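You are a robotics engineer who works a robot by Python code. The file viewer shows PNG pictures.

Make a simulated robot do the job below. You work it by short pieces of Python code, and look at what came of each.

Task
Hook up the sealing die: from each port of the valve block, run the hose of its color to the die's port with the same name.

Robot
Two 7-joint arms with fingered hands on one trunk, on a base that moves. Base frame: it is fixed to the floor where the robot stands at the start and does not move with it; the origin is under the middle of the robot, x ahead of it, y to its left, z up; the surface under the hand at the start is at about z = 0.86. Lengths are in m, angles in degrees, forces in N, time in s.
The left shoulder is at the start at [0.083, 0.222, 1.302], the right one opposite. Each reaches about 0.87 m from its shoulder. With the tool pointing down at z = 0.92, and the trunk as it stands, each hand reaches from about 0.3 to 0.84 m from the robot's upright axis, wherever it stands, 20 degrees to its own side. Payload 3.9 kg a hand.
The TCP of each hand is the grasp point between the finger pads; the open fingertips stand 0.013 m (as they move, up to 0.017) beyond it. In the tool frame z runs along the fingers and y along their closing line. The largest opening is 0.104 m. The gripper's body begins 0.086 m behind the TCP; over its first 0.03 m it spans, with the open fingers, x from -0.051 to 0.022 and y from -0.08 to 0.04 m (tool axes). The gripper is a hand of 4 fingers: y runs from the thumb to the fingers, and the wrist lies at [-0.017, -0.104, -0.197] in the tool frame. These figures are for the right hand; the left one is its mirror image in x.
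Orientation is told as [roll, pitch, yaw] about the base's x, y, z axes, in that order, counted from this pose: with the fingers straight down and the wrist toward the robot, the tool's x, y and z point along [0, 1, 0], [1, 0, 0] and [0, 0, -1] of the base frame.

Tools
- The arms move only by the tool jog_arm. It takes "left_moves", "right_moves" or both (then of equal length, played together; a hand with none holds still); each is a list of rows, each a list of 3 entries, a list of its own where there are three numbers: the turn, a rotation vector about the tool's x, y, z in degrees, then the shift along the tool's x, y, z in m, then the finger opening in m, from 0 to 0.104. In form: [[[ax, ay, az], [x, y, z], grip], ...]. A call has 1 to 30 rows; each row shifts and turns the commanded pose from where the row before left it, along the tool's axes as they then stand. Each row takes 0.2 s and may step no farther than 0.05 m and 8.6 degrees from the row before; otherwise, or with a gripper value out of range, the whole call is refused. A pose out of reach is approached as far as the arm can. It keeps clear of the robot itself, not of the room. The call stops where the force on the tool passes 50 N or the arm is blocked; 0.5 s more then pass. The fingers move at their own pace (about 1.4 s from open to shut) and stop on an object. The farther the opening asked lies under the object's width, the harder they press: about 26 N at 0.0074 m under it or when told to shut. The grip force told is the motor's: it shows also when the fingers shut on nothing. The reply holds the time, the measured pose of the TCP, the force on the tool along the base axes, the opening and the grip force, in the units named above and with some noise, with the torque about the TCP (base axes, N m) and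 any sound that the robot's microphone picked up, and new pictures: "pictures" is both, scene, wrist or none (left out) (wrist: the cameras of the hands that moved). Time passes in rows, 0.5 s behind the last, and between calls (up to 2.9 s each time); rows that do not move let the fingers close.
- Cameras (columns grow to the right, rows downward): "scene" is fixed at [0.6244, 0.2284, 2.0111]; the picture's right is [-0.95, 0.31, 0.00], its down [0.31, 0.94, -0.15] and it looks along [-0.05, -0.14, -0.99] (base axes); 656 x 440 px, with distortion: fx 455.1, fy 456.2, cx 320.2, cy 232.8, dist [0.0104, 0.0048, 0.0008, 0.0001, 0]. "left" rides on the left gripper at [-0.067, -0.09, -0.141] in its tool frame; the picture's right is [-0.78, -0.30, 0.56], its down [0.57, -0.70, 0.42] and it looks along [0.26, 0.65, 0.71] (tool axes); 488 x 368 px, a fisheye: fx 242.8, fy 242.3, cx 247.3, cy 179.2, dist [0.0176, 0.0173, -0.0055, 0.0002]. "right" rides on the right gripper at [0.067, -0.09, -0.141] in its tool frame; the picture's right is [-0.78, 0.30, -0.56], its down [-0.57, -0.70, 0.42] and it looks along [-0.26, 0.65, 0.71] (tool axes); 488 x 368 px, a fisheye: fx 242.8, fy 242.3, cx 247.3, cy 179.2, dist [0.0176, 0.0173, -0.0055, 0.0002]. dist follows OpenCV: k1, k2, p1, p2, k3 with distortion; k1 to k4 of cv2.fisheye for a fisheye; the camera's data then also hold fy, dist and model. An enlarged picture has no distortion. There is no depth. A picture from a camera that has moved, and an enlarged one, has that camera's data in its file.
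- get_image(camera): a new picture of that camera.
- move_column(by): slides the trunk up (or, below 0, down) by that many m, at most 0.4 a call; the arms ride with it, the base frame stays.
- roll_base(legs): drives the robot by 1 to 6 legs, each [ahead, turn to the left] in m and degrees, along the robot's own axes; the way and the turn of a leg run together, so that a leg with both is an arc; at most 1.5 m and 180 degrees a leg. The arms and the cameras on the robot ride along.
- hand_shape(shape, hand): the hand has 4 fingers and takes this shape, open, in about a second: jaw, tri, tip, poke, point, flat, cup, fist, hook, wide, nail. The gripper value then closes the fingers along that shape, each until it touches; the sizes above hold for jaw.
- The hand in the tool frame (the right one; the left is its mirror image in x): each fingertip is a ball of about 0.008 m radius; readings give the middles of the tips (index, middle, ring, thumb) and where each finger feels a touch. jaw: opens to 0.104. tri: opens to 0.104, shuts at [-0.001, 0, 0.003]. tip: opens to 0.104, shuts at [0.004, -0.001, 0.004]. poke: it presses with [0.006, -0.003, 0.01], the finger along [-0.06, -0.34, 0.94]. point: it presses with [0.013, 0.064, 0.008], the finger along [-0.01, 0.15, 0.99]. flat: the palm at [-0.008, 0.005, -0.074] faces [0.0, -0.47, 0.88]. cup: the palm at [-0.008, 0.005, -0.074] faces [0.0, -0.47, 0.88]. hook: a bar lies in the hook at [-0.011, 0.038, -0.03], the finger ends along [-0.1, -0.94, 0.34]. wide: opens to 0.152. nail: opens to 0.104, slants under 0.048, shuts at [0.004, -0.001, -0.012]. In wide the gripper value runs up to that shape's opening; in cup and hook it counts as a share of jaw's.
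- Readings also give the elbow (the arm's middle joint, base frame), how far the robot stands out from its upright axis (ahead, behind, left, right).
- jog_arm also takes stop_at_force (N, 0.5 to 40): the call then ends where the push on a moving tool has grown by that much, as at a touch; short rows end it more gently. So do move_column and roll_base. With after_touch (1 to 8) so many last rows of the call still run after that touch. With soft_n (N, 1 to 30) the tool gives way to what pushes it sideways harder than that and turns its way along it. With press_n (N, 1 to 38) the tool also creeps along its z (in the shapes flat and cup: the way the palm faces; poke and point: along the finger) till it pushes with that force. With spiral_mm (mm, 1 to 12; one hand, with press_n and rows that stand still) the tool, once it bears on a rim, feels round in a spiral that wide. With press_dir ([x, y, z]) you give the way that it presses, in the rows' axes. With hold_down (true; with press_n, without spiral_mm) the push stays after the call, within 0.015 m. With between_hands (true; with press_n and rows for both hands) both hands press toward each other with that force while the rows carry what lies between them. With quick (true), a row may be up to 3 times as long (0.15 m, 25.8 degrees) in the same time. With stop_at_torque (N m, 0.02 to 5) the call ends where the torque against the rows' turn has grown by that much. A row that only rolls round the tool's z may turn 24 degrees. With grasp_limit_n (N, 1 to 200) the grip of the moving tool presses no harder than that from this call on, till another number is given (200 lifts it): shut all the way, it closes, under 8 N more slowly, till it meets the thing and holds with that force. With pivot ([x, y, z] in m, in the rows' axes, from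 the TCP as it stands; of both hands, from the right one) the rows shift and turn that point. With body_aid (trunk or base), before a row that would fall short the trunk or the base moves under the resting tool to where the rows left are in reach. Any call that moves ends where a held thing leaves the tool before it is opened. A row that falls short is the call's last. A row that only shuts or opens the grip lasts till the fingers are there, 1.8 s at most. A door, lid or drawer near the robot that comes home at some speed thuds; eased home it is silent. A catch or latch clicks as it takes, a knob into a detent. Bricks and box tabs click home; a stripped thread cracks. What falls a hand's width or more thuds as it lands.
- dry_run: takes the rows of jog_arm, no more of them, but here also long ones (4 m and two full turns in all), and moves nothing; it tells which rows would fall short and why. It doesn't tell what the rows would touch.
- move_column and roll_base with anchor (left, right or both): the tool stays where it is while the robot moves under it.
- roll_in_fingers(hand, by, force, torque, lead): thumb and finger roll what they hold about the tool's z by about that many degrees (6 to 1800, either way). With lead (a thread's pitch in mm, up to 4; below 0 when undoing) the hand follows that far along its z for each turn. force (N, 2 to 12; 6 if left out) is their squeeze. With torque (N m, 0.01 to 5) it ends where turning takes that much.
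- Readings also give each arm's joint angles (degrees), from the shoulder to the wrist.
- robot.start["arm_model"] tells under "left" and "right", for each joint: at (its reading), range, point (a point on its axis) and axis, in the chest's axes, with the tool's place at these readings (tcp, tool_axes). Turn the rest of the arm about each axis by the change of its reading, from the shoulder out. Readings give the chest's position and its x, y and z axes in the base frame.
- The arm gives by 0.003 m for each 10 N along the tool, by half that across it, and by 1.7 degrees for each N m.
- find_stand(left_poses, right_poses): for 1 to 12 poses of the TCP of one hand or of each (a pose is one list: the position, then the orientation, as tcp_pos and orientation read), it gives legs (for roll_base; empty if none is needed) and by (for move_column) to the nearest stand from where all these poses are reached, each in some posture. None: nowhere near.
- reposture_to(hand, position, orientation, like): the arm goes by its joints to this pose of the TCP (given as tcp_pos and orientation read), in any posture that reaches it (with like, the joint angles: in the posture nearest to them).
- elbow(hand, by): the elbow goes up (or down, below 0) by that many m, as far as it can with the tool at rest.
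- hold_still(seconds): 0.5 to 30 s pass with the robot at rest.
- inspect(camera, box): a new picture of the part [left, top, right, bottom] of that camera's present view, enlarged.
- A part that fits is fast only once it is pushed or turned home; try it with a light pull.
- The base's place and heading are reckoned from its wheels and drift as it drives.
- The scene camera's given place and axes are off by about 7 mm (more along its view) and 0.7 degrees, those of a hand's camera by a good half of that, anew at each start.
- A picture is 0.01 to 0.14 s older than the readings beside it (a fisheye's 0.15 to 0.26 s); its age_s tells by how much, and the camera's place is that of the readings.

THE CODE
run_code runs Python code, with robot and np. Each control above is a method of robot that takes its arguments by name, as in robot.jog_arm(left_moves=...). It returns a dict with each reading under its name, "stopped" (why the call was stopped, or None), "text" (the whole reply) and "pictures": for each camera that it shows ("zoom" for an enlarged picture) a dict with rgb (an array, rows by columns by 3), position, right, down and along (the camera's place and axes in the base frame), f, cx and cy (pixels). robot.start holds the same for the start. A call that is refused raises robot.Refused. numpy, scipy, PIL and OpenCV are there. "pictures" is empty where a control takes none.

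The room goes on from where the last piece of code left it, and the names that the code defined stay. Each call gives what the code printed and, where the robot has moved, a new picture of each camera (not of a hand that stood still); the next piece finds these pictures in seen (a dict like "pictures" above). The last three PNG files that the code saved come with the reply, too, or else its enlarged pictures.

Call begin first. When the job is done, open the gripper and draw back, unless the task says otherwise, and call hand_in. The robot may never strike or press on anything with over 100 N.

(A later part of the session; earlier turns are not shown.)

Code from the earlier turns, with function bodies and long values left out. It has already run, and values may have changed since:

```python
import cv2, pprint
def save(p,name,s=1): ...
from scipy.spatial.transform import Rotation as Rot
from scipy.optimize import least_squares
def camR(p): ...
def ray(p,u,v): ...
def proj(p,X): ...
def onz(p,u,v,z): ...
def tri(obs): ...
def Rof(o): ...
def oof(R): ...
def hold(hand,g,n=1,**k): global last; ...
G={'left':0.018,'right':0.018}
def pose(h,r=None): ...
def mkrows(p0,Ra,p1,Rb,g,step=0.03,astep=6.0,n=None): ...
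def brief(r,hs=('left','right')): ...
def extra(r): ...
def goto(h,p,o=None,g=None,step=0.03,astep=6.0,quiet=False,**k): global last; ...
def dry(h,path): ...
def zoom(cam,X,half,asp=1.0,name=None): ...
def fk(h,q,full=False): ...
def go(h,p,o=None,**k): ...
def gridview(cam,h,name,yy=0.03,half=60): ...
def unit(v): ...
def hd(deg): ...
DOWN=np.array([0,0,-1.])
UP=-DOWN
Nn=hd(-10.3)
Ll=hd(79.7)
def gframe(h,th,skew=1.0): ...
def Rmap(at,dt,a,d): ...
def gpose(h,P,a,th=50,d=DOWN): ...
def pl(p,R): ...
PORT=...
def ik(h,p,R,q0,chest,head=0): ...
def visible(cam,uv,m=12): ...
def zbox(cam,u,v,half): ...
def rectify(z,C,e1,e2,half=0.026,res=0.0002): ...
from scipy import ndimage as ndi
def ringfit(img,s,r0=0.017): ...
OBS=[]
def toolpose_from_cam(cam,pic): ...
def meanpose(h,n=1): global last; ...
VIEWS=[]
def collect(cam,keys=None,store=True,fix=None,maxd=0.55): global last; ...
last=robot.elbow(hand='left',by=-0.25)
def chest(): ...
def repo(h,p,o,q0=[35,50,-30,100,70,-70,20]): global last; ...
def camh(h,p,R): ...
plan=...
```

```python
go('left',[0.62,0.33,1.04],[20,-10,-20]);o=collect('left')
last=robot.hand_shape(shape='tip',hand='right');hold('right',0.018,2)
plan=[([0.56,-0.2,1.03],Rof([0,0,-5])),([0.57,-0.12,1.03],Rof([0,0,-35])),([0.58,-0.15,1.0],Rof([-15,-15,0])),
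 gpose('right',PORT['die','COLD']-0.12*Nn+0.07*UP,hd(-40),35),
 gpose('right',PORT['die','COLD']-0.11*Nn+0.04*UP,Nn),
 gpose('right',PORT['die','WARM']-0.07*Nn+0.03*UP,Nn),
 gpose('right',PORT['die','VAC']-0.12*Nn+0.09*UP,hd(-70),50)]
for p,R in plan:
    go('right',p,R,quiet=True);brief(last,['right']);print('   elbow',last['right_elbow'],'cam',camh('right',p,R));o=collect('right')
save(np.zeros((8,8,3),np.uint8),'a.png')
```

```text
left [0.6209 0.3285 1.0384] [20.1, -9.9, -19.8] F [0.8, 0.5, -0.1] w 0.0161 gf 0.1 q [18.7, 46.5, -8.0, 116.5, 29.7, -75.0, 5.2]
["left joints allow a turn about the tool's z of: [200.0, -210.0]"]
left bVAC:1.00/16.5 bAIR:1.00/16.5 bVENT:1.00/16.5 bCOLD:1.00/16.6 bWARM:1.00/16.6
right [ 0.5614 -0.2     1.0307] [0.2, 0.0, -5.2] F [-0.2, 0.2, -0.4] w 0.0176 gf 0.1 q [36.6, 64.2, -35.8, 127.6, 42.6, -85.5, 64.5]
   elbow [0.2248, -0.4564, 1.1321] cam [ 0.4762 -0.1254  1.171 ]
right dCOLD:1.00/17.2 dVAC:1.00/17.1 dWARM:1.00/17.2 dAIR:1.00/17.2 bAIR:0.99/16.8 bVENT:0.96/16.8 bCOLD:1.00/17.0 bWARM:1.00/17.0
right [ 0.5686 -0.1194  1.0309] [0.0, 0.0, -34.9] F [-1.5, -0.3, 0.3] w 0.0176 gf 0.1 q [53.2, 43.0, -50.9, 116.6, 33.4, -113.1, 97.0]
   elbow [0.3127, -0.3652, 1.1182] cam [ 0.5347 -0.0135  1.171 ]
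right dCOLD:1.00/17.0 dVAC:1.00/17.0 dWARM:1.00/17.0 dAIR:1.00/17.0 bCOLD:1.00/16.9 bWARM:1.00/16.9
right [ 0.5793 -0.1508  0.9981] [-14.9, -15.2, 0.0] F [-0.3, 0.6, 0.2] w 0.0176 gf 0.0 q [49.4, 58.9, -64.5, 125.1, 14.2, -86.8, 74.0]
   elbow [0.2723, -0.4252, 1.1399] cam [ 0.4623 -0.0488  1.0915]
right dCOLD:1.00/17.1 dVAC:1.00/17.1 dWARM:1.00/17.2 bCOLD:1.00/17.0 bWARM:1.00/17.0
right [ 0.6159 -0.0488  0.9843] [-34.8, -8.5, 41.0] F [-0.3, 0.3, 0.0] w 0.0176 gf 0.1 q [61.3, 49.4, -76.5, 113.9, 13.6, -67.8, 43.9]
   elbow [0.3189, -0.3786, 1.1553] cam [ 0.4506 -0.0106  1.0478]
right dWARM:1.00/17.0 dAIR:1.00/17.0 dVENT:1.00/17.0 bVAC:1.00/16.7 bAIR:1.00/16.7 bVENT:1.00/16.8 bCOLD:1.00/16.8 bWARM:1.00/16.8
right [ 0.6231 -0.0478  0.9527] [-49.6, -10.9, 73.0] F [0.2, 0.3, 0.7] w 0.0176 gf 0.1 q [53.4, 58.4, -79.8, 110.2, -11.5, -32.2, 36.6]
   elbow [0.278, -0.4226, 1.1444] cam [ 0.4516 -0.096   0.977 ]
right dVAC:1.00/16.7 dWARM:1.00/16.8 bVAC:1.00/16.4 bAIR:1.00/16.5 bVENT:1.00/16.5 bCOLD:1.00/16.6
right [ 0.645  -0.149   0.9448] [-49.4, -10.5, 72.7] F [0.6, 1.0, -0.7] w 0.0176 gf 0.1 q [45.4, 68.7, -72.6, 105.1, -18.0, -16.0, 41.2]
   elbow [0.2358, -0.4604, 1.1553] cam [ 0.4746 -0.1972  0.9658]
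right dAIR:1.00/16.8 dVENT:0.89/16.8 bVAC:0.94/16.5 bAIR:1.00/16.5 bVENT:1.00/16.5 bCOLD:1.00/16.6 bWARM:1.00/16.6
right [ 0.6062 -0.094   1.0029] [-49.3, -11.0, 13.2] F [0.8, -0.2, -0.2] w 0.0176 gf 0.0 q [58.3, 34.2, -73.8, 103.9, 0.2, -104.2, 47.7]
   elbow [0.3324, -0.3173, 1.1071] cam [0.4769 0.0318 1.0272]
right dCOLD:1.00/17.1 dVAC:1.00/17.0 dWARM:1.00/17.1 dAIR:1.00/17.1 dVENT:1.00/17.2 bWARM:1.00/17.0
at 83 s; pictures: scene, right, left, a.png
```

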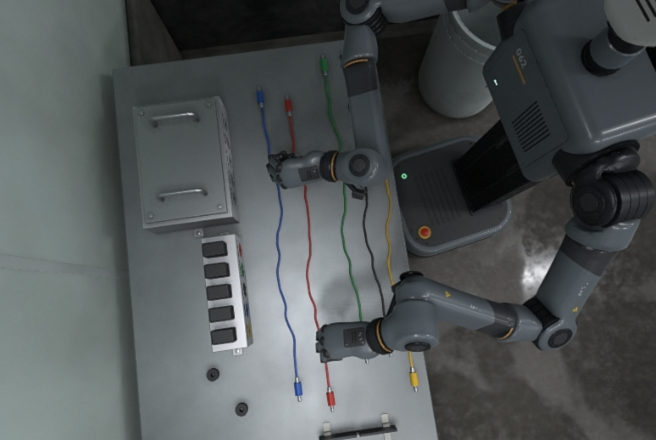

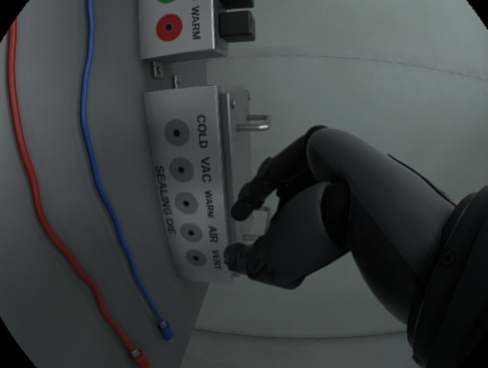

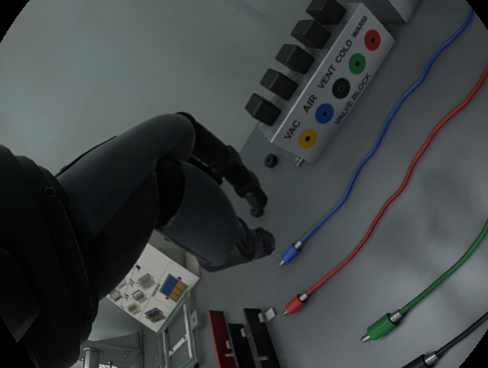

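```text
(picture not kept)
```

```python
KEYS=list(PORT.keys())
CAL={'left':np.zeros(6),'right':np.zeros(6),'scene':np.zeros(6)}
def applycal(pic,x):
    R=camR(pic);R2=R@Rot.from_rotvec(x[:3]).as_matrix();q=dict(pic)
    q['position']=np.array(pic['position'])+R@x[3:];q['right'],q['down'],q['along']=R2.T;return q
def fix(cam,pic): return applycal(pic,CAL[cam])
rays=[]
for o in OBS:
    p=o['pic'];d=unit([(o['uv'][0]-p['cx'])/p['f'],(o['uv'][1]-p['cy'])/p['f'],1])
    rays.append((o['cam'],KEYS.index(o['key']),o['view'],np.array(p['position']),camR(p),d))
nv=len(VIEWS)
def resid(x,sv=(0.0006,0.0003)):
    P=x[12:42].reshape(10,3);V=x[42:].reshape(nv,6);out=[]
    for cam,k,v,pos,R,d in rays:
        c=(x[:6] if cam=='left' else x[6:12])+V[v]
        X=Rot.from_rotvec(-c[:3]).apply(R.T@(P[k]-pos)-c[3:])
        out.append((unit(X)-d)/0.0003)
    return np.r_[np.ravel(out),x[:3]/0.007,x[3:6]/0.004,x[6:9]/0.007,x[9:12]/0.004,(V[:,:3]/sv[0]).ravel(),(V[:,3:]/sv[1]).ravel()]
x0=np.r_[np.zeros(12),np.ravel([PORT[k] for k in KEYS]),np.zeros(6*nv)]
so=least_squares(resid,x0,loss='soft_l1',x_scale=0.001);x=so.x
print(len(rays),'rms',np.sqrt(np.mean(so.fun[:3*len(rays)]**2)))
print('L',np.degrees(x[:3]),x[3:6]);print('R',np.degrees(x[6:9]),x[9:12])
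V=x[42:].reshape(nv,6);print(np.c_[np.degrees(V[:,:3]),V[:,3:]*1000].round(2))
cov=np.linalg.inv(so.jac.T@so.jac);sd=np.sqrt(np.diag(cov));print(sd[:12],sd[12:15])
P=x[12:42].reshape(10,3)
for k,p in zip(KEYS,P): print(k,p,'n',round(p@Nn,4),'l',round(p@Ll,4))
```

```text
101 rms 0.24340708436937317
L [-0.0211  0.1622  0.1861] [-0.0058  0.0044  0.0012]
R [-0.0835 -0.0083  0.3878] [ 0.002  -0.0045  0.0037]
[[ 0.    0.   -0.   -0.    0.    0.  ]
 [ 0.01  0.01  0.    0.09 -0.06 -0.02]
 [ 0.02  0.02  0.02  1.23 -0.29  0.03]
 [-0.01 -0.01 -0.01 -0.11  0.08  0.07]
 [-0.08  0.01  0.01  0.16  0.47  0.16]
 [ 0.01 -0.01  0.01 -0.67  0.01 -0.3 ]
 [ 0.   -0.01  0.07 -0.2   0.05  0.6 ]
 [ 0.02  0.03  0.01  0.31 -0.27  0.35]
 [-0.02 -0.   -0.04  0.68  1.18 -0.63]
 [-0.01 -0.   -0.04 -0.34 -0.05 -0.31]
 [ 0.02 -0.01 -0.01 -0.21 -0.29 -0.04]
 [ 0.07  0.02 -0.09  0.54 -0.24 -0.1 ]
 [-0.03 -0.01  0.   -0.08  0.62 -0.53]
 [-0.01  0.01 -0.01 -0.08 -0.06  0.56]
 [-0.01 -0.02  0.03 -0.47  0.11  0.05]
 [ 0.02 -0.11 -0.02 -0.33 -0.08 -0.45]
 [-0.01  0.02  0.02  0.03 -0.17  0.92]
 [-0.01  0.01  0.01  0.51  0.15  0.03]]
[0.0013 0.0009 0.0012 0.0006 0.0004 0.0005 0.0013 0.0009 0.0013 0.0005 0.0004 0.0005] [0.0003 0.0003 0.0004]
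('die', 'COLD') [ 0.7391 -0.0666  0.9021] n 0.7391 l 0.0666
('die', 'VAC') [ 0.7303 -0.114   0.9019] n 0.7389 l 0.0184
('die', 'WARM') [ 0.7217 -0.1613  0.9017] n 0.7389 l -0.0296
('die', 'AIR') [ 0.7129 -0.2085  0.9017] n 0.7387 l -0.0777
('die', 'VENT') [ 0.7041 -0.2557  0.9016] n 0.7385 l -0.1257
('blk', 'VAC') [0.7974 0.2477 0.9027] n 0.7403 l 0.3863
('blk', 'AIR') [0.7886 0.2004 0.9026] n 0.7401 l 0.3382
('blk', 'VENT') [0.7799 0.1534 0.9025] n 0.7399 l 0.2903
('blk', 'COLD') [0.7712 0.1062 0.9024] n 0.7398 l 0.2424
('blk', 'WARM') [0.7624 0.059  0.9023] n 0.7396 l 0.1944
at 83 s; pictures: none, as the robot has not moved
```

```python
CAL['left']=x[:6].copy();CAL['right']=x[6:12].copy()
for k,p in zip(KEYS,P): PORT[k]=p.copy()
Nn=hd(-10.46);Ll=hd(79.54)
def shot(cam,X,half=40):
    pic=fix(cam,robot.get_image(camera=cam)['pictures'][cam])
    return fix(cam,zbox(cam,*proj(pic,X),half))
def gam(im,g=0.7): return (255*(im/255.)**g).astype(np.uint8)
Pb=np.array([0.741,0.41,0.865])
v1=shot('left',Pb)
go('left',[0.70,0.43,0.97],[20,-10,-10]);last=robot.hold_still(seconds=0.5)
v2=shot('left',Pb)
go('left',[0.66,0.36,0.97],[0,-10,30]);last=robot.hold_still(seconds=0.5)
v3=shot('left',Pb)
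save(np.hstack([gam(v['rgb']) for v in (v1,v2,v3)]),'a.png')
```

```text
left [0.7004 0.4327 0.97  ] [19.9, -9.7, -9.9] F [0.7, 0.1, 0.3] w 0.0161 gf 0.0 q [26.5, 44.1, -10.7, 87.1, 26.3, -59.8, 2.0]
["left joints allow a turn about the tool's z of: [80.0, -130.0]"]
left [0.6576 0.3601 0.97  ] [0.0, -10.0, 30.1] F [-1.2, -0.5, 0.0] w 0.0161 gf 0.1 q [23.7, 27.9, -8.4, 97.3, -0.6, -81.4, 44.5]
["left joints allow a turn about the tool's z of: [150.0, -120.0]"]
at 88 s; pictures: scene, left, a.png
```

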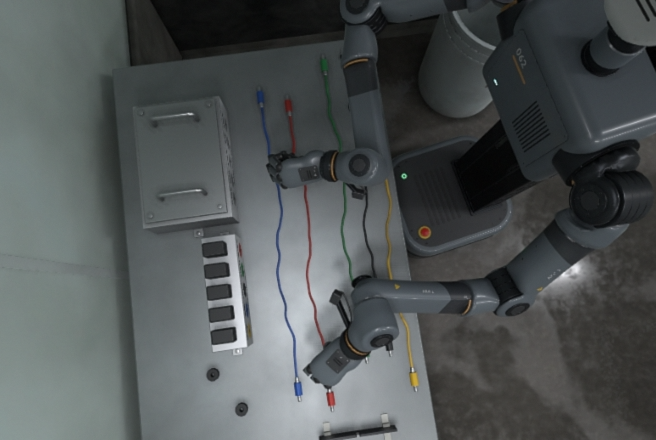

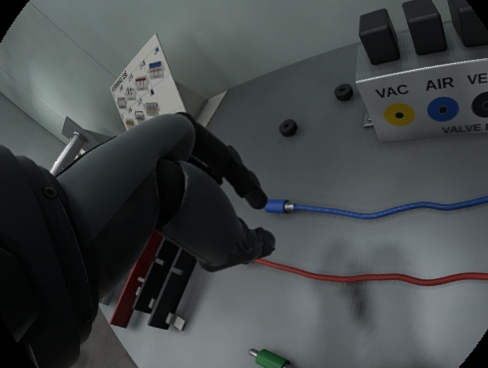

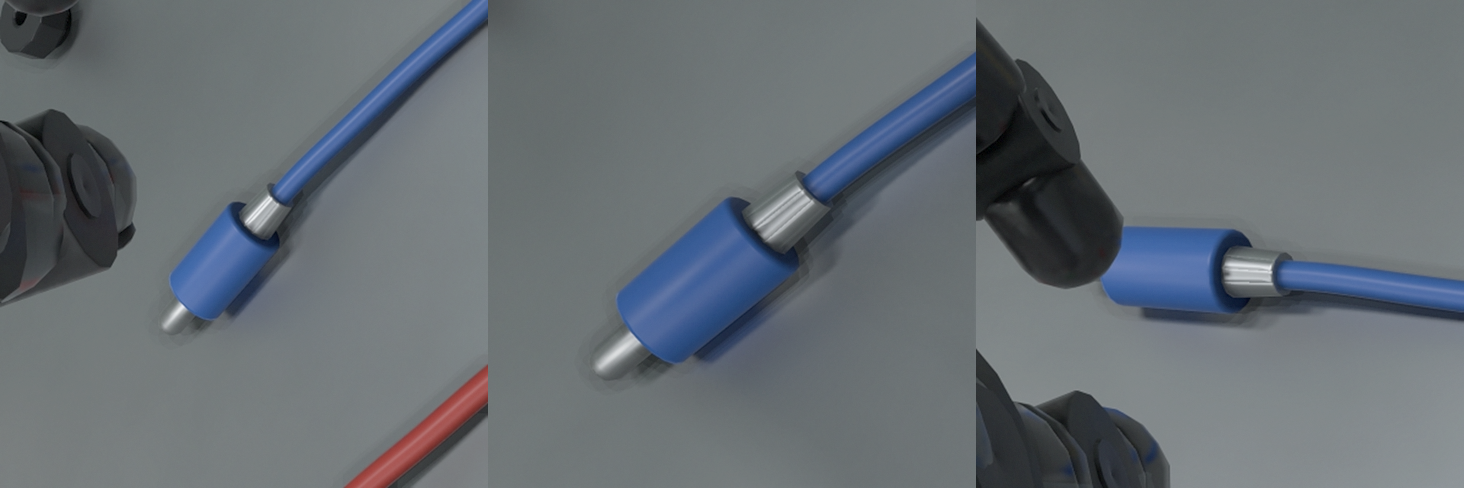

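```python
DIM=dict(rb=0.009,Lb=0.031,rs=0.004,Ls=0.015,rf0=0.0055,rf1=0.0045,Lf=0.012)
def contour(o,F,a,D=None):
    D=D or DIM;v=o-F;w=unit(v-a*(v@a));t=np.cross(a,w);dist=np.linalg.norm(v-a*(v@a));ax=v@a
    P=[];Q=[];tag=[]
    def side(s0,s1,r0,r1,n,name):
        for sg in (1,-1):
            for f in np.linspace(0,1,n):
                r=r0+(r1-r0)*f;c=r/dist;e=c*w+sg*np.sqrt(1-c*c)*t
                p=F+a*(s0+(s1-s0)*f)+r*e;P.append(p);Q.append(p+e*0.001);tag.append(name)
    side(-D['Lb']+0.002,-0.002,D['rb'],D['rb'],12,'body')
    hid=(D['rb'])*max(0,-ax)/dist
    side(min(0.002+hid,D['Ls']-D['rs']-0.001),D['Ls']-D['rs'],D['rs'],D['rs'],5,'stem')
    side(-D['Lb']-D['Lf']+0.001,-D['Lb']-0.006,D['rf1'],D['rf0']*0.5+D['rf1']*0.5,4,'fer')
    for s,sg in ((0,1),(-D['Lb'],-1)):
        facing=(ax-s)*sg>0
        for an in np.radians([-70,-58,-46,-35,35,46,58,70] if facing else np.linspace(-65,65,9)):
            e=(-w if facing else w)*np.cos(an)+t*np.sin(an);rr=0.001
            c=F+a*(s-sg*rr)+(D['rb']-rr)*e;vv=unit(c-o);tt=np.cross(a,e);nn=unit(np.cross(tt,vv));nn*=np.sign(nn@a*sg)
            P.append(c+nn*rr);Q.append(c+nn*(rr+0.001));tag.append('cap')
    c=F+a*(D['Ls']-D['rs']);vv=unit(c-o);a2=unit(a-vv*(a@vv));t2=np.cross(vv,a2)
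    for an in np.radians(np.linspace(-70,70,7)):
        e=a2*np.cos(an)+t2*np.sin(an);P.append(c+D['rs']*e);Q.append(c+(D['rs']+0.001)*e);tag.append('tip')
    return np.array(P),np.array(Q),tag
def edges(z,F,a,wmm,D=None):
    if 'sm' not in z: z['sm']=ndi.gaussian_filter(np.sqrt(z['rgb'].astype(float))*16,(1.2,1.2,0))
    P,Q,tag=contour(z['position'],F,a,D);p=proj(z,P);q=proj(z,Q);n=q-p;n/=np.linalg.norm(n,axis=1,keepdims=True)
    sc=z['f']/((F-z['position'])@z['along'])*0.001;w=max(wmm*sc,3)
    ts=np.arange(-w,w+0.01,0.5);xs=p[:,:1]+n[:,:1]*ts;ys=p[:,1:]+n[:,1:]*ts
    pr=np.stack([ndi.map_coordinates(z['sm'][...,c],[ys,xs],order=1,mode='nearest') for c in range(3)],-1)
    g=np.gradient(pr,axis=1)*2;gm=g.mean(2,keepdims=True);d=np.sqrt(gm[...,0]**2*1.0+((g-gm)**2).sum(2)*2)
    k=(d*np.exp(-(ts/w)**2*0.7)).argmax(1);st=d[np.arange(len(k)),k]
    H,W=z['rgb'].shape[:2];ok=(p[:,0]>3)&(p[:,0]<W-3)&(p[:,1]>3)&(p[:,1]<H-3)&(st>1.0)&(k>0)&(k<len(ts)-1)
    if 'mask' in z: ok&=ndi.map_coordinates(z['mask'].astype(float),[p[:,1],p[:,0]],order=0,mode='nearest')<0.5
    return p+n*ts[k][:,None],n,np.minimum(st/4,1)*ok,sc
def ang2a(x): return np.array([np.cos(x[1])*np.cos(x[0]),np.cos(x[1])*np.sin(x[0]),np.sin(x[1])])
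def a2ang(a): return np.array([np.arctan2(a[1],a[0]),np.arcsin(a[2])])
def plugfit(views,F,a,prior=None,free=(),ws=(4,3,2,1.2,0.8,0.6)):
    x=np.r_[F,a2ang(unit(a)),[DIM[k] for k in free]]
    def D(x): d=dict(DIM);d.update(zip(free,x[5:]));return d
    for w in ws:
        E=[edges(z,x[:3],ang2a(x[3:5]),w,D(x)) for z in views]
        def f(x):
            out=[]
            for z,(e,n,wt,sc) in zip(views,E):
                p=proj(z,contour(z['position'],x[:3],ang2a(x[3:5]),D(x))[0]);out.append(((p-e)*n).sum(1)/sc*wt/(0.2*max(w,1)))
            r=np.concatenate(out);r=np.sign(r)*np.sqrt(np.log1p(r*r))
            return np.r_[r,prior(x[:3],ang2a(x[3:5]))] if prior else r
        so=least_squares(f,x,x_scale=np.r_[[0.001]*3,0.05,0.05,[0.001]*len(free)],max_nfev=15);x=so.x
    inl=[]
    for z in views:
        e,n,wt,sc=edges(z,x[:3],ang2a(x[3:5]),1.0,D(x));p=proj(z,contour(z['position'],x[:3],ang2a(x[3:5]),D(x))[0])
        inl.append(round(float(np.mean((abs(((p-e)*n).sum(1)/sc)<0.4)&(wt>0.3))),2))
    return x[:3],ang2a(x[3:5]),D(x),inl
def overlay(z,F,a,D=None,pts=()):
    im=gam(z['rgb']).copy()
    for u,v in proj(z,contour(z['position'],F,a,D)[0]): cv2.circle(im,(int(round(u)),int(round(v))),1,(255,0,255),-1)
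    for X in pts:
        u,v=proj(z,X);cv2.drawMarker(im,(int(round(u)),int(round(v))),(0,255,255),cv2.MARKER_CROSS,9,1)
    return im
T,e=tri([(v1,170,324),(v2,608-488,364)]);B,e2=tri([(v1,283,193),(v2,819-488,187),(v3,1283-976,273)]);print(T,e,B,e2)
a=unit(T-B);F,a,D,inl=plugfit([v1,v2,v3],T-0.011*a,a,free=('rb','Lb','rs','Ls'))
print(F,a,np.degrees(a2ang(a)),D,inl)
save(np.hstack([overlay(v,F,a,D) for v in (v1,v2,v3)]),'a.png')
```

```text
[0.7389 0.4442 0.8673] [0. 0.] [0.7278 0.3885 0.8688] [0.0007 0.0001 0.0008]
[0.7364 0.4316 0.8685] [0.1758 0.9842 0.0222] [79.8726  1.2705] {'rb': np.float64(0.008927075341463447), 'Lb': np.float64(0.030511020943611057), 'rs': np.float64(0.0009126767158888592), 'Ls': np.float64(0.014321036794059681), 'rf0': 0.0055, 'rf1': 0.0045, 'Lf': 0.012} [0.95, 0.86, 0.73]
at 88 s; pictures: a.png
```

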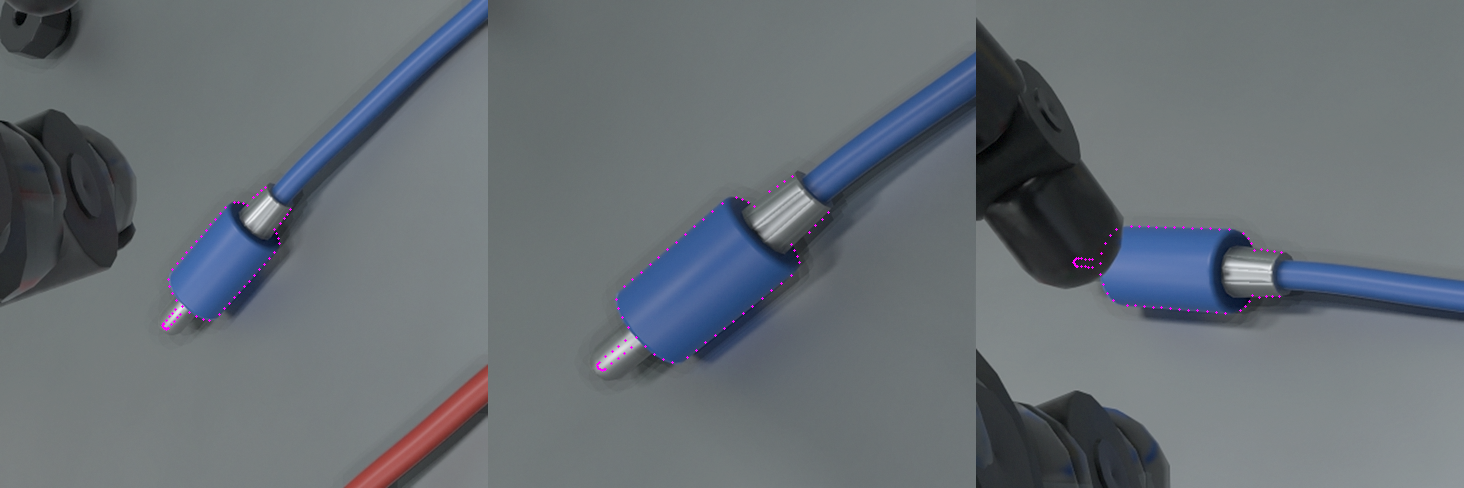

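```python
DIM.update(rb=0.009,Lb=0.0305,rs=0.004,Ls=0.016)
_edges0=edges
def edges(z,F,a,wmm,D=None):
    e,n,wt,sc=_edges0(z,F,a,wmm,D);tag=np.array(contour(z['position'],F,a,D)[2])
    return e,n,wt*np.where((tag=='stem')|(tag=='tip'),0.0,np.where(tag=='fer',0.5,1.0)),sc
ZT=0.8685
def tableprior(F,a): return np.array([(F[2]-ZT)/0.0004,a[2]/0.01])
F,a,D,inl=plugfit([v1,v2,v3],F,a,prior=tableprior,ws=(1.5,1,0.6));print(F,a,inl)
PLUG={('blue','L'):(F,a)}
BACK=0.021
def flat(a): return unit([a[0],a[1],0])
p,R=gpose('left',F-BACK*a,flat(a))
print(p,oof(R),camh('left',p,R))
go('left',p+0.09*UP,R,g=0.045);print(last['left_elbow'])
go('left',p+0.04*UP,R);print(last['left_elbow'],last['left_fingertips'])
last=robot.hold_still(seconds=0.5)
v4=shot('left',F-0.015*a,50)
save(np.hstack([overlay(v4,F,a),overlay(v2,F,a)]),'a.png',1.5)
```

```text
[0.7365 0.4316 0.8681] [0.1824 0.9832 0.0012] [0.65, 0.67, 0.68]
[0.7322 0.4107 0.8731] [ 49.5599 -10.6483  -3.7571] [0.6266 0.2666 0.8963]
left [0.7338 0.409  0.9627] [49.5, -10.9, -3.8] F [-0.4, -0.3, -0.2] w 0.0431 gf 0.0 q [35.3, 38.4, -32.3, 74.4, -14.0, -63.5, 23.5]
["left joints allow a turn about the tool's z of: [90.0, -80.0]"]
[0.261, 0.3705, 1.0456]
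left [0.73   0.4107 0.9127] [49.6, -10.5, -3.7] F [1.2, 0.9, 0.2] w 0.0431 gf 0.1 q [33.6, 36.2, -34.1, 68.5, -18.1, -58.8, 28.5]
["left joints allow a turn about the tool's z of: [90.0, -70.0]"]
[0.2563, 0.3598, 1.0348] [[-0.0088, 0.0297, 0.0053], [0.0107, -0.0052, -0.0456], [0.0304, -0.0068, -0.0543], [-0.0003, -0.0304, 0.0033]]
at 91 s; pictures: scene, left, a.png
```

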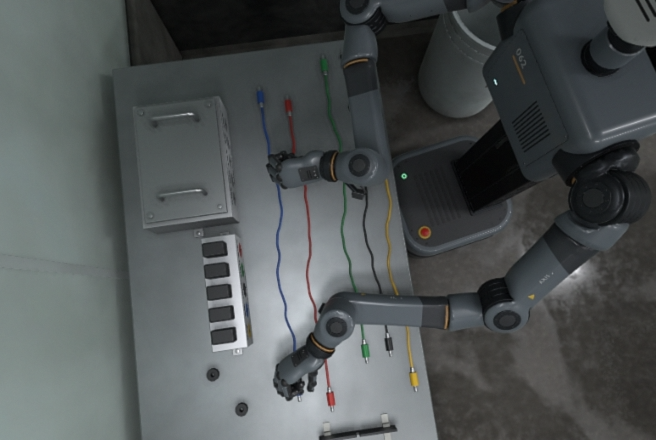

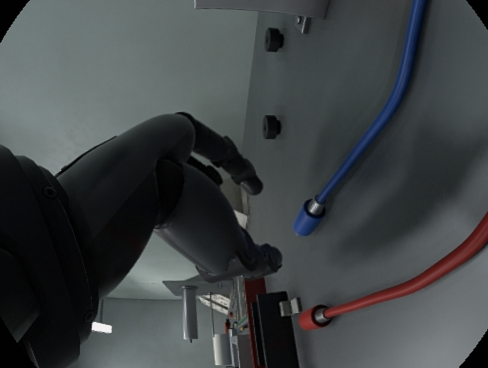

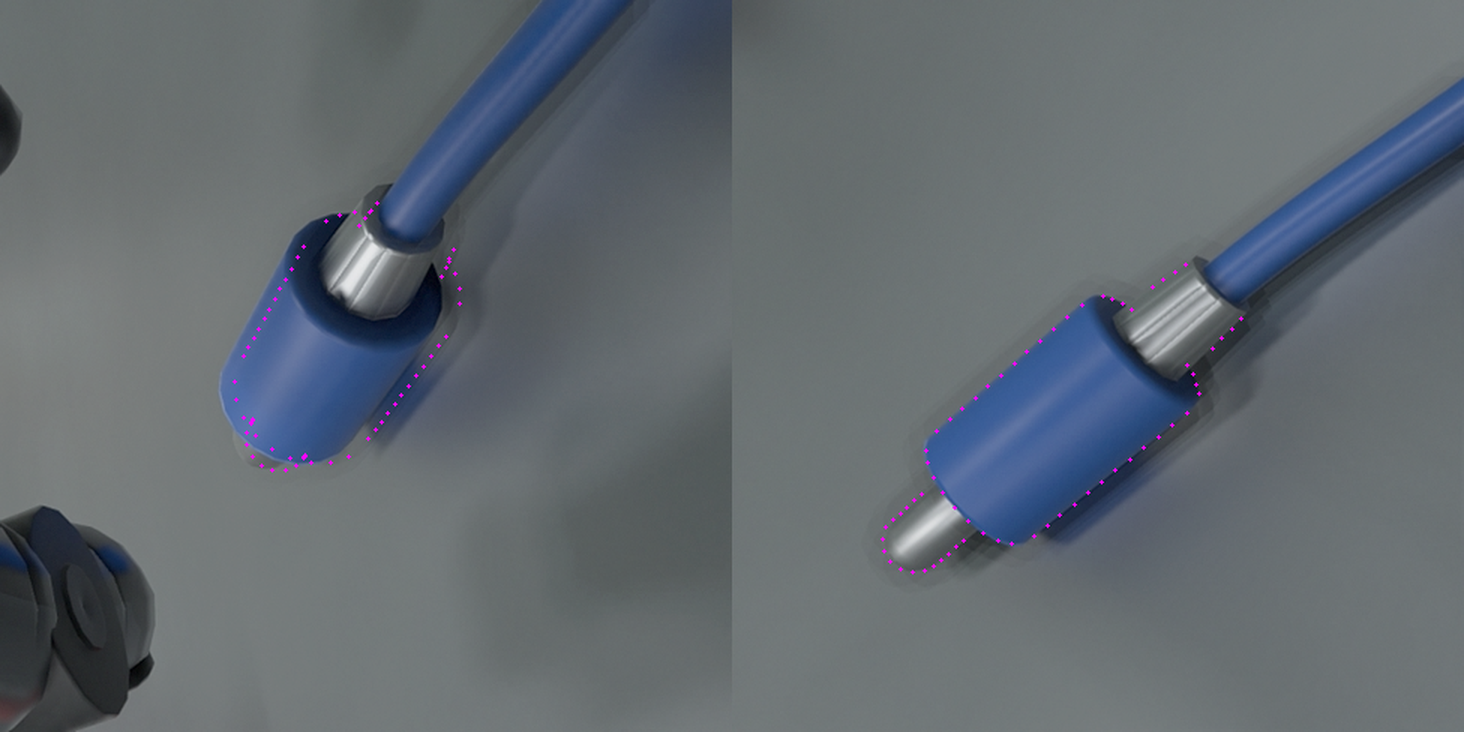

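```python
F2,a2,_,inl=plugfit([v1,v2,v3,v4],F,a,prior=lambda F,a:np.array([a[2]/0.01]));print(F2,a2,inl)
F4,a4,_,inl=plugfit([v4],F2,a2,prior=lambda F,a:np.r_[a[2]/0.01,(F[:2]-F2[:2])/0.001]);print(F4,a4,inl)
save(np.hstack([overlay(v,F2,a2) for v in (v1,v2,v3,v4)]),'a.png')
F,a=F4,flat(a2)
p,R=gpose('left',F-BACK*a,a)
goto('left',p+0.015*UP,R,step=0.01)
p0,_=pose('left')
goto('left',p0*[0,0,1]+p*[1,1,0]-0.02*UP,R,step=0.002,stop_at_force=3)
print(last['text'])
```

```text
[0.7364 0.4315 0.8682] [ 0.1852  0.9827 -0.0048] [0.65, 0.67, 0.68, 0.24]
[0.7371 0.4324 0.8697] [0.1814 0.9834 0.0037] [0.71]
left [0.7334 0.4133 0.8891] [49.6, -10.5, -3.7] F [0.5, -0.8, -0.3] w 0.0431 gf 0.1 q [33.9, 34.6, -35.3, 63.8, -20.3, -55.9, 31.6]
["left joints allow a turn about the tool's z of: [90.0, -60.0]"]
left [0.7322 0.41   0.8768] [49.5, -10.8, -4.1] F [0.8, 1.3, 2.8] w 0.0432 gf 0.0 q [33.5, 33.8, -35.9, 62.1, -21.9, -54.4, 33.4]
STOPPED stopped in row 11 (left hand): the force on the tool changed by as much as was asked; the commanded pose now lies on the row's line, as far along as the tool got
['left_touch: [-, -, -, [-0.0025, -0.0354, 0.0127]]', "left joints allow a turn about the tool's z of: [80.0, -60.0]", "stopped in row 11 (left hand): the force on the tool changed by as much as was asked; the commanded pose now lies on the row's line, as far along as the tool got"]
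time_s: 94.8
left_tcp_pos: [0.7322, 0.41, 0.8768]
left_orientation: [49.5, -10.8, -4.1]
left_ft_force: [0.8, 1.3, 2.8]
left_moment: [0.04, 0.07, -0.04]
left_width: 0.0432
left_grip_force: 0.0
left_shape: tip
left_fingertips: [[-0.0088, 0.0297, 0.0053], [0.0107, -0.0052, -0.0456], [0.0304, -0.0068, -0.0543], [0.0009, -0.0312, 0.0024]]
left_touch: [-, -, -, [-0.0025, -0.0354, 0.0127]]
left_joint angles: [33.5, 33.8, -35.9, 62.1, -21.9, -54.4, 33.4]
left_elbow: [0.2542, 0.3514, 1.0292]
right_tcp_pos: [0.6059, -0.094, 1.0017]
right_orientation: [-49.4, -11.0, 13.3]
right_ft_force: [-0.4, -0.1, 0.2]
right_moment: [0.01, 0.0, -0.01]
right_width: 0.0176
right_grip_force: 0.0
right_shape: tip
right_fingertips: [[0.0074, 0.0155, 0.0037], [-0.0111, -0.0037, -0.0468], [-0.0298, -0.0069, -0.0546], [0.0004, -0.0174, 0.0032]]
right_joint angles: [58.3, 34.2, -73.9, 103.8, 0.2, -104.1, 47.7]
right_elbow: [0.3324, -0.3173, 1.1071]
left joints allow a turn about the tool's z of: [80.0, -60.0]
trunk travel left (down, up): [-0.67, 0.27]
robot x, y, heading: [0.0006, 0.0, 0.2]
stands out: [0.78, 0.235, 0.43, 0.373]
chest position: [-0.0, -0.0004, 1.2184]
chest axes: [[1.0, 0.0001, 0.0004], [-0.0001, 1.0, 0.0002], [-0.0004, -0.0002, 1.0]]
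stopped in row 11 (left hand): the force on the tool changed by as much as was asked; the commanded pose now lies on the row's line, as far along as the tool got
at 95 s; pictures: scene, left, a.png
```

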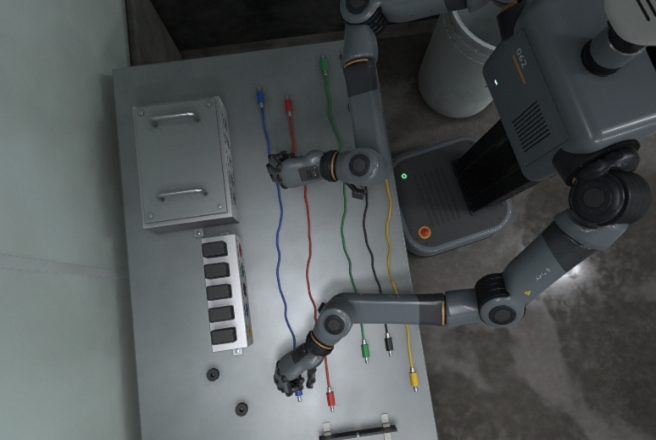

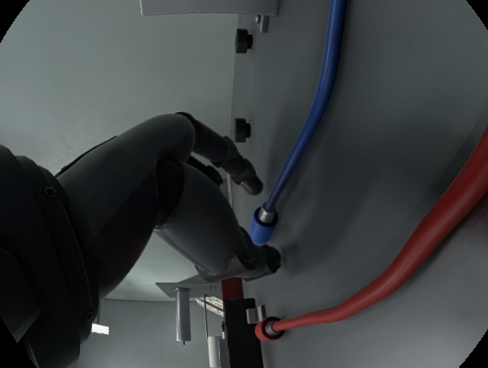

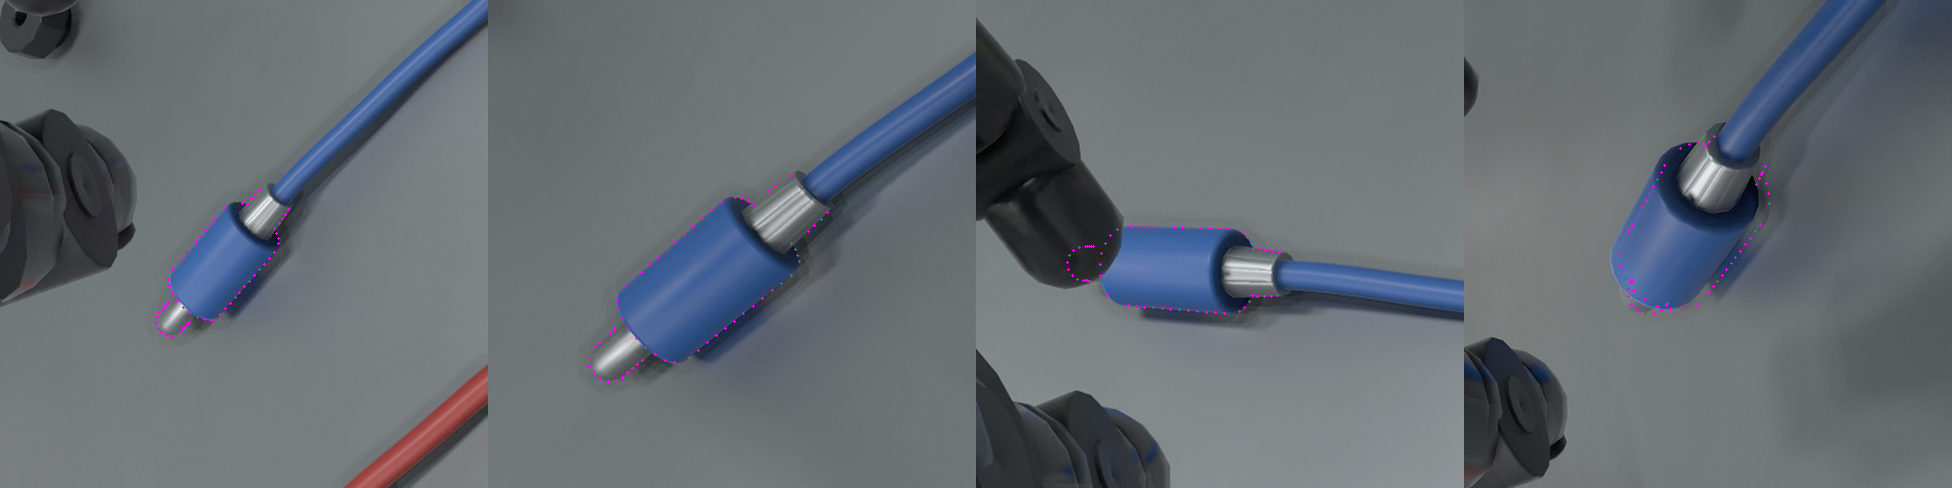

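```python
p,R=pose('left')
for t in last['left_fingertips']+[[-0.0025,-0.0354,0.0127]]: print(p+R@np.array(t))
v5=shot('left',F-0.015*a,50)
F5,a5,_,inl=plugfit([v5],F,a,prior=lambda F_,a_:np.r_[a_[2]/0.01,(F_[:2]-F[:2])/0.001]);print(F5,a5,inl)
tips=[p+R@np.array(t) for t in last['left_fingertips']]
save(overlay(v5,F5,a5,pts=[tips[0],tips[3]]),'a.png',1.6)
```

```text
[0.7631 0.4061 0.8724]
[0.7181 0.3832 0.9129]
[0.7131 0.3898 0.9329]
[0.702  0.4146 0.8701]
[0.7    0.4204 0.8602]
[0.7357 0.4329 0.8707] [0.1804 0.9836 0.0014] [0.7]
at 95 s; pictures: a.png
```

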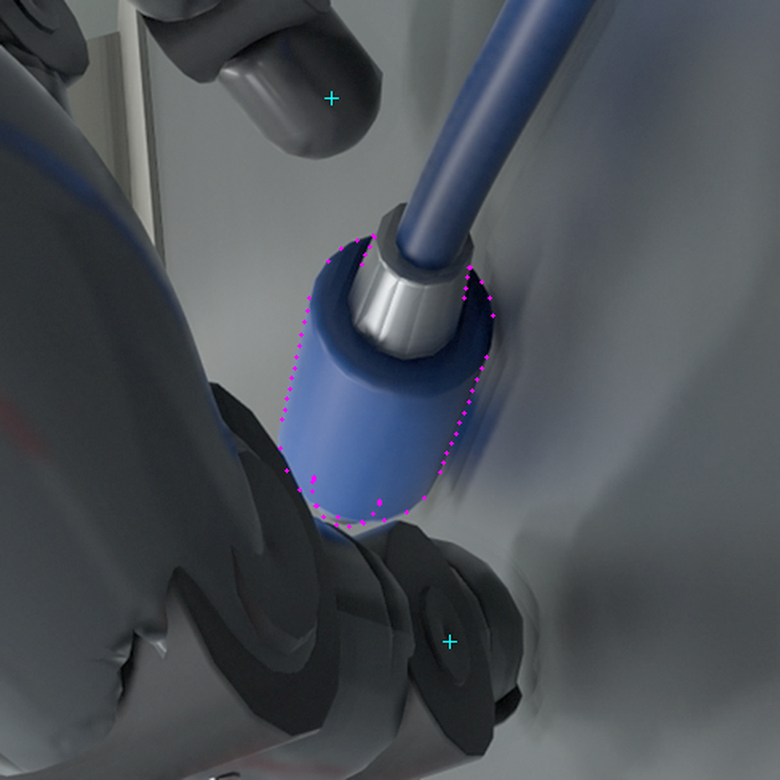

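```python
G['left']=0.02;hold('left',0.02,1)
G['left']=0.0;hold('left',0.0,3);brief(last,['left']);print(extra(last),last['left_fingertips'])
p,R=pose('left')
goto('left',p+0.04*UP,R,step=0.008);print(last['left_fingertips'])
last=robot.hold_still(seconds=1);print(last['left_ft_force'])
p,R=pose('left')
Fg=F5+0.04*UP
v6=shot('left',Fg-0.015*a,50)
sc=zbox('scene',*proj(seen['scene'],Fg),40)
save(np.hstack([overlay(v6,Fg,a5),cv2.resize(sc['rgb'],(int(488*sc['rgb'].shape[1]/sc['rgb'].shape[0]),488))]),'a.png',1.5)
```

```text
left [0.7331 0.4101 0.8752] [49.4, -10.9, -4.1] F [0.8, -0.1, 0.3] w 0.0171 gf 26.0 q [33.5, 33.8, -35.9, 62.0, -22.0, -54.3, 33.7]
['left_mean force: [-0.08, 0.08, -0.14]', 'left_touch: [[-0.0065, 0.0082, 0.0026], -, -, [-0.0007, -0.0078, 0.0014]]', 'right_mean force: [0.05, 0.18, 0.2]', "left joints allow a turn about the tool's z of: [80.0, -60.0]"] [[-0.0077, 0.0121, 0.0033], [0.011, -0.0034, -0.057], [0.0298, -0.0052, -0.0636], [0.0029, -0.0127, 0.0006]]
left [0.7331 0.4112 0.9152] [49.3, -10.7, -4.2] F [-0.4, -0.6, -0.5] w 0.0167 gf 25.4 q [33.6, 35.7, -33.4, 68.4, -18.4, -58.3, 28.1]
['left_touch: [[-0.0072, 0.0076, 0.0032], -, -, [-0.0015, -0.0088, 0.0019]]', "left joints allow a turn about the tool's z of: [90.0, -70.0]"]
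[[-0.0077, 0.0121, 0.0033], [0.011, -0.0034, -0.057], [0.0298, -0.0052, -0.0636], [0.0021, -0.0129, 0.0011]]
[-0.1, 0.5, -0.7]
at 100 s; pictures: scene, left, a.png
```

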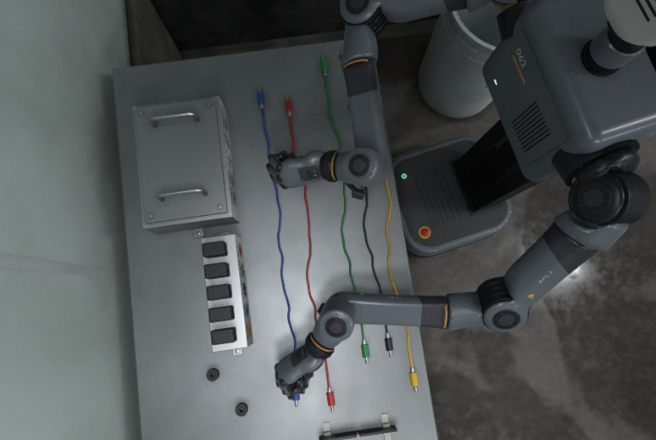

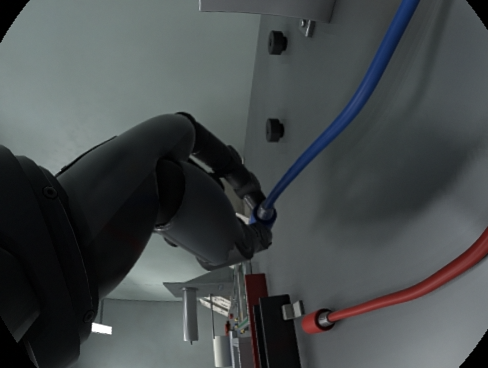

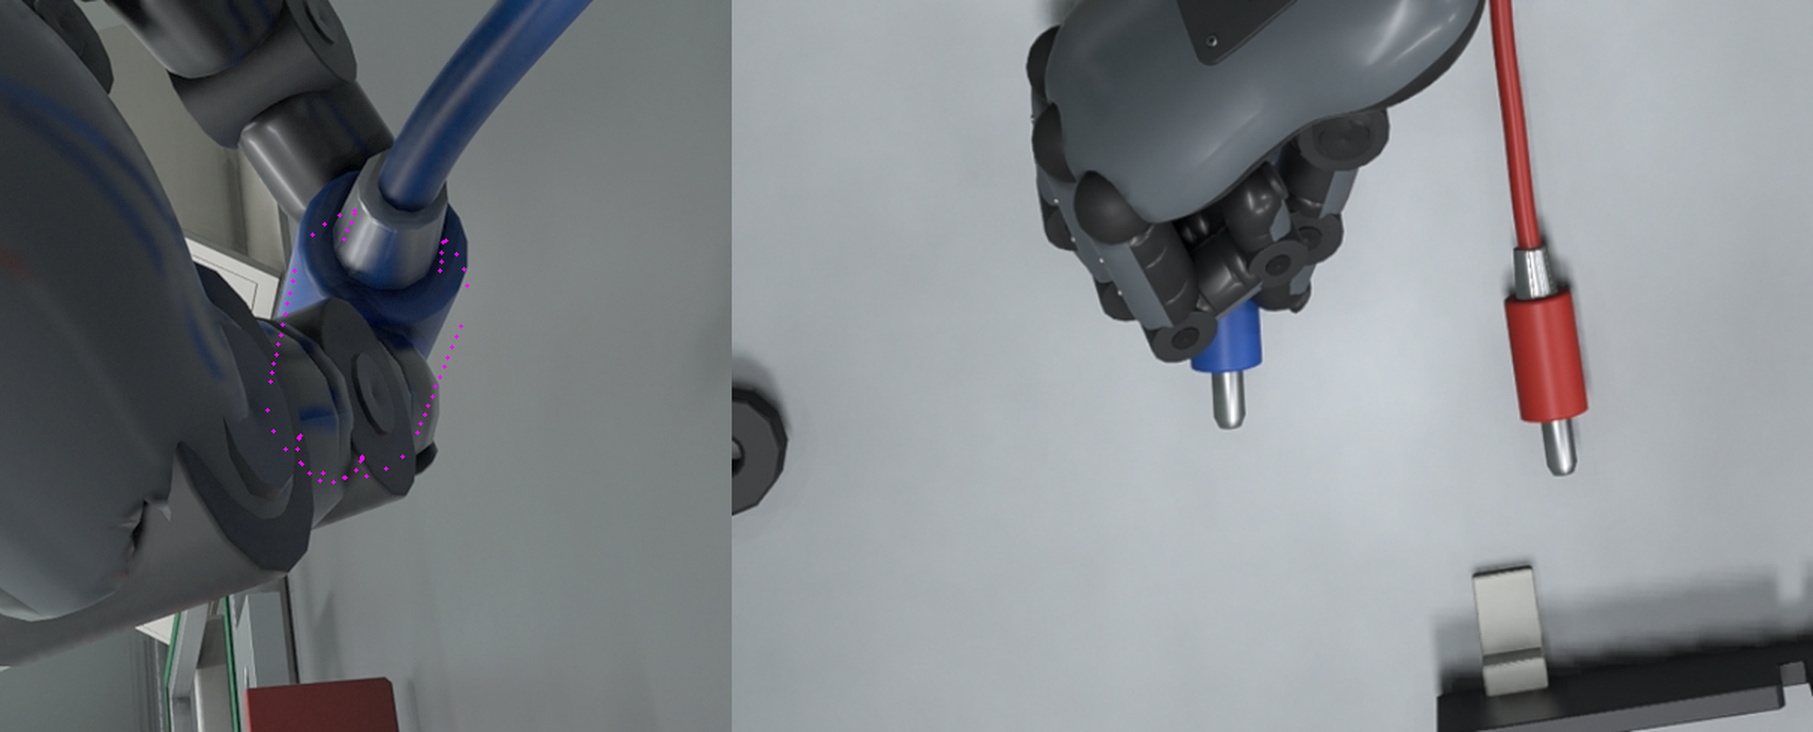

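```python
HP=np.array([[0.003,0,0.003,0.015],[-0.033,0.03,-0.028,0.016],[0.012,0.035,-0.025,0.016],[0,-0.04,-0.035,0.018],[-0.015,-0.005,-0.085,0.045],[-0.017,-0.05,-0.13,0.048],[-0.017,-0.104,-0.197,0.06],[0.072,-0.10,-0.15,0.028]])
def handpts(h,p,R):
    m=np.array([1,1,1.]) if h=='right' else np.array([-1,1,1.])
    return p+(HP[:,:3]*m)@R.T,HP[:,3]
BOX=[([0.739,-0.175,0.86],[0.98,0.115,0.96]),([0.78,-0.14,0.86],[0.94,0.08,1.0]),([0.74,0.16,0.86],[0.83,0.42,0.948]),([0.755,0.17,0.86],[0.82,0.41,0.985]),([0.3,0.60,0.86],[0.85,1.2,0.94])]
def envclear(X,r,table=0.88):
    Y=np.c_[X@Nn,X@Ll,X[:,2]];c=[np.min(np.where(Y[:,0]>0.28,Y[:,2]-table,1)-r)]
    for lo,hi in BOX: c.append(np.min(np.linalg.norm(np.maximum(np.maximum(np.array(lo)-Y,Y-np.array(hi)),0),axis=1)-r))
    return min(c)
def armpts(h,q,p,R):
    _,_,pts=fk(h,q,True);pts=pts+chest();X,r=handpts(h,p,R)
    A=np.array([pts[3]+(pts[5]-pts[3])*t for t in np.linspace(0,0.85,6)])
    return np.vstack([X,A]),np.r_[r,[0.06]+[0.05]*5]
def curpts(h): return armpts(h,last[h+'_joint angles'],*pose(h))
def mutual(A,B): return np.min(np.linalg.norm(A[0][:,None]-B[0][None],axis=2)-A[1][:,None]-B[1][None])
def camtool(h):
    s=1 if h=='right' else -1
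    p=robot.start['pictures'][h];P0,R0_=pose(h,robot.start);q=applycal(p,CAL[h])
    return R0_.T@(q['position']-P0),R0_.T@camR(q)
CT={h:camtool(h) for h in ('left','right')}
def vcam(h,p,R):
    c=dict(robot.start['pictures'][h]);c['position']=p+R@CT[h][0];c['right'],c['down'],c['along']=(R@CT[h][1]).T;return c
def aim(h,C,X,others=(),n=1500,seed=0,tol=0.03,top=6):
    rng=np.random.default_rng(seed);cands=[];p0,Ra=pose(h)
    for i in range(n):
        o=[rng.uniform(-60,60),rng.uniform(-50,30),rng.uniform(-120,120)];R=Rof(o);p=C-R@CT[h][0]
        uv=proj(vcam(h,p,R),X)
        if not visible(h,uv,38): continue
        H=handpts(h,p,R);c=envclear(*H)
        if c<tol or any(mutual(H,B)<0.05 for B in others): continue
        cands.append((np.hypot(uv[0]-247,uv[1]-179)/150+np.linalg.norm(Rot.from_matrix(Ra.T@R).as_rotvec())*0.7,p,R,c))
    cands.sort(key=lambda t:t[0]);best=None
    for s,p,R,c in cands[:top*3]:
        q,e,m,pts=ik(h,p,R,last[h+'_joint angles'],chest());A=armpts(h,q,p,R)
        if e>0.05 or envclear(*A)<tol or any(mutual(A,B)<0.05 for B in others): continue
        s+=max(0,35-m)/15
        if best is None or s<best[0]: best=(s,p,R,q,m,c)
    if best is None: raise RuntimeError('no view')
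    print('aim',best[1],oof(best[2]).round(0),best[3].round(0),'marg',round(best[4]),'clear',round(best[5],3))
    return best[1],best[2]
port=PORT['blk','AIR']
p,R=pose('left')
go('left',*gpose('left',[0.69,0.36,0.93],hd(50)));
go('left',*gpose('left',port-0.17*Nn+0.02*UP,hd(-2)))
go('left',*gpose('left',port-0.10*Nn,hd(-2)));print(last['left_fingertips'])
pv,Rv=aim('right',port-0.07*Nn-0.25*Ll+0.12*UP,port-0.03*Nn,[curpts('left')])
```

```text
left [0.6898 0.3605 0.9367] [49.9, -10.8, -33.4] F [-0.4, -0.2, -0.2] w 0.0158 gf 11.8 q [18.4, 51.4, -31.6, 96.0, -5.9, -40.8, 13.9]
['left_touch: [[-0.0087, 0.0082, 0.0042], -, -, [-0.0047, -0.0094, 0.0043]]', "left joints allow a turn about the tool's z of: [230.0, -180.0]"]
left [0.618  0.2316 0.9279] [49.2, -10.9, -85.3] F [0.0, 0.3, 0.2] w 0.014 gf 11.3 q [31.4, 78.9, -61.9, 105.9, 15.1, 7.9, 0.0]
['left_touch: [[-0.0071, 0.007, 0.0037], -, -, [-0.0018, -0.0091, 0.0046]]', "left joints allow a turn about the tool's z of: [240.0, -80.0]"]
left [0.6916 0.2185 0.9067] [50.0, -10.7, -85.4] F [-1.0, 0.4, -0.4] w 0.0132 gf 11.5 q [45.6, 67.0, -73.7, 87.6, 15.2, 12.1, 2.5]
['left_touch: [[-0.007, 0.0076, 0.0035], -, -, [-0.0011, -0.009, 0.0032]]', "left joints allow a turn about the tool's z of: [250.0, -80.0]"]
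[[-0.0075, 0.0105, 0.0033], [0.0114, -0.0023, -0.0575], [0.0296, -0.0033, -0.0646], [0.0019, -0.0136, 0.0023]]
aim [0.8332 0.0431 1.0437] [-56. -29.  87.] [ 67.  24. -69.  52.  30.   8.  -3.] marg 47 clear 0.04
at 105 s; pictures: scene, left
```

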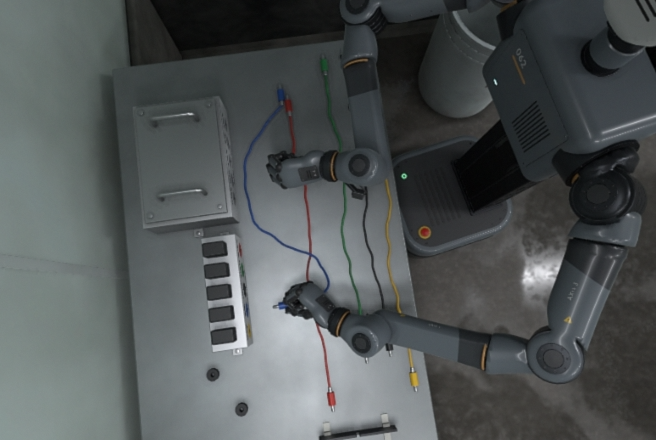

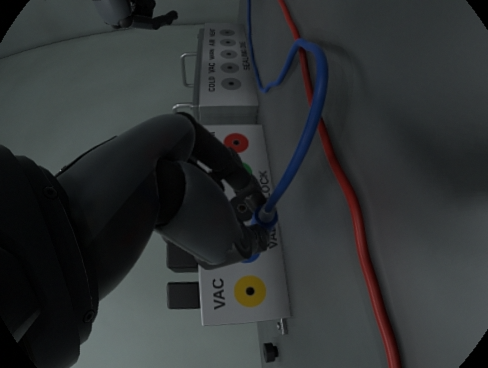

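```python
p,R=pose('left')
v6=shot('left',p,50)
sc=zbox('scene',*proj(seen['scene'],p),40)
save(np.hstack([gam(v6['rgb']),cv2.resize(sc['rgb'],(int(488*sc['rgb'].shape[1]/sc['rgb'].shape[0]),488))]),'a.png',1.5)
for C in (port-0.12*Nn-0.25*Ll+0.18*UP,port-0.14*Nn-0.26*Ll+0.10*UP,port-0.08*Nn-0.28*Ll+0.2*UP):
    try: print(C);aim('right',C,port-0.04*Nn,[curpts('left')])
    except RuntimeError as e: print(e)
```

```text
[ 0.6252 -0.0236  1.0826]
aim [0.7371 0.0941 1.0116] [-14. -27.  84.] [ 67.  15. -33.  51.  92. -53. -63.] marg 38 clear 0.04
[ 0.6038 -0.0298  1.0026]
aim [0.7375 0.0859 0.9912] [-50. -17. 100.] [ 70.  33. -83.  64.  -1.  14.  30.] marg 56 clear 0.03
[ 0.6591 -0.0604  1.1026]
aim [0.7621 0.0699 1.0407] [-39.  -3. 110.] [ 77.  20. -49.  49.  99. -55. -93.] marg 43 clear 0.04
at 105 s; pictures: a.png
```

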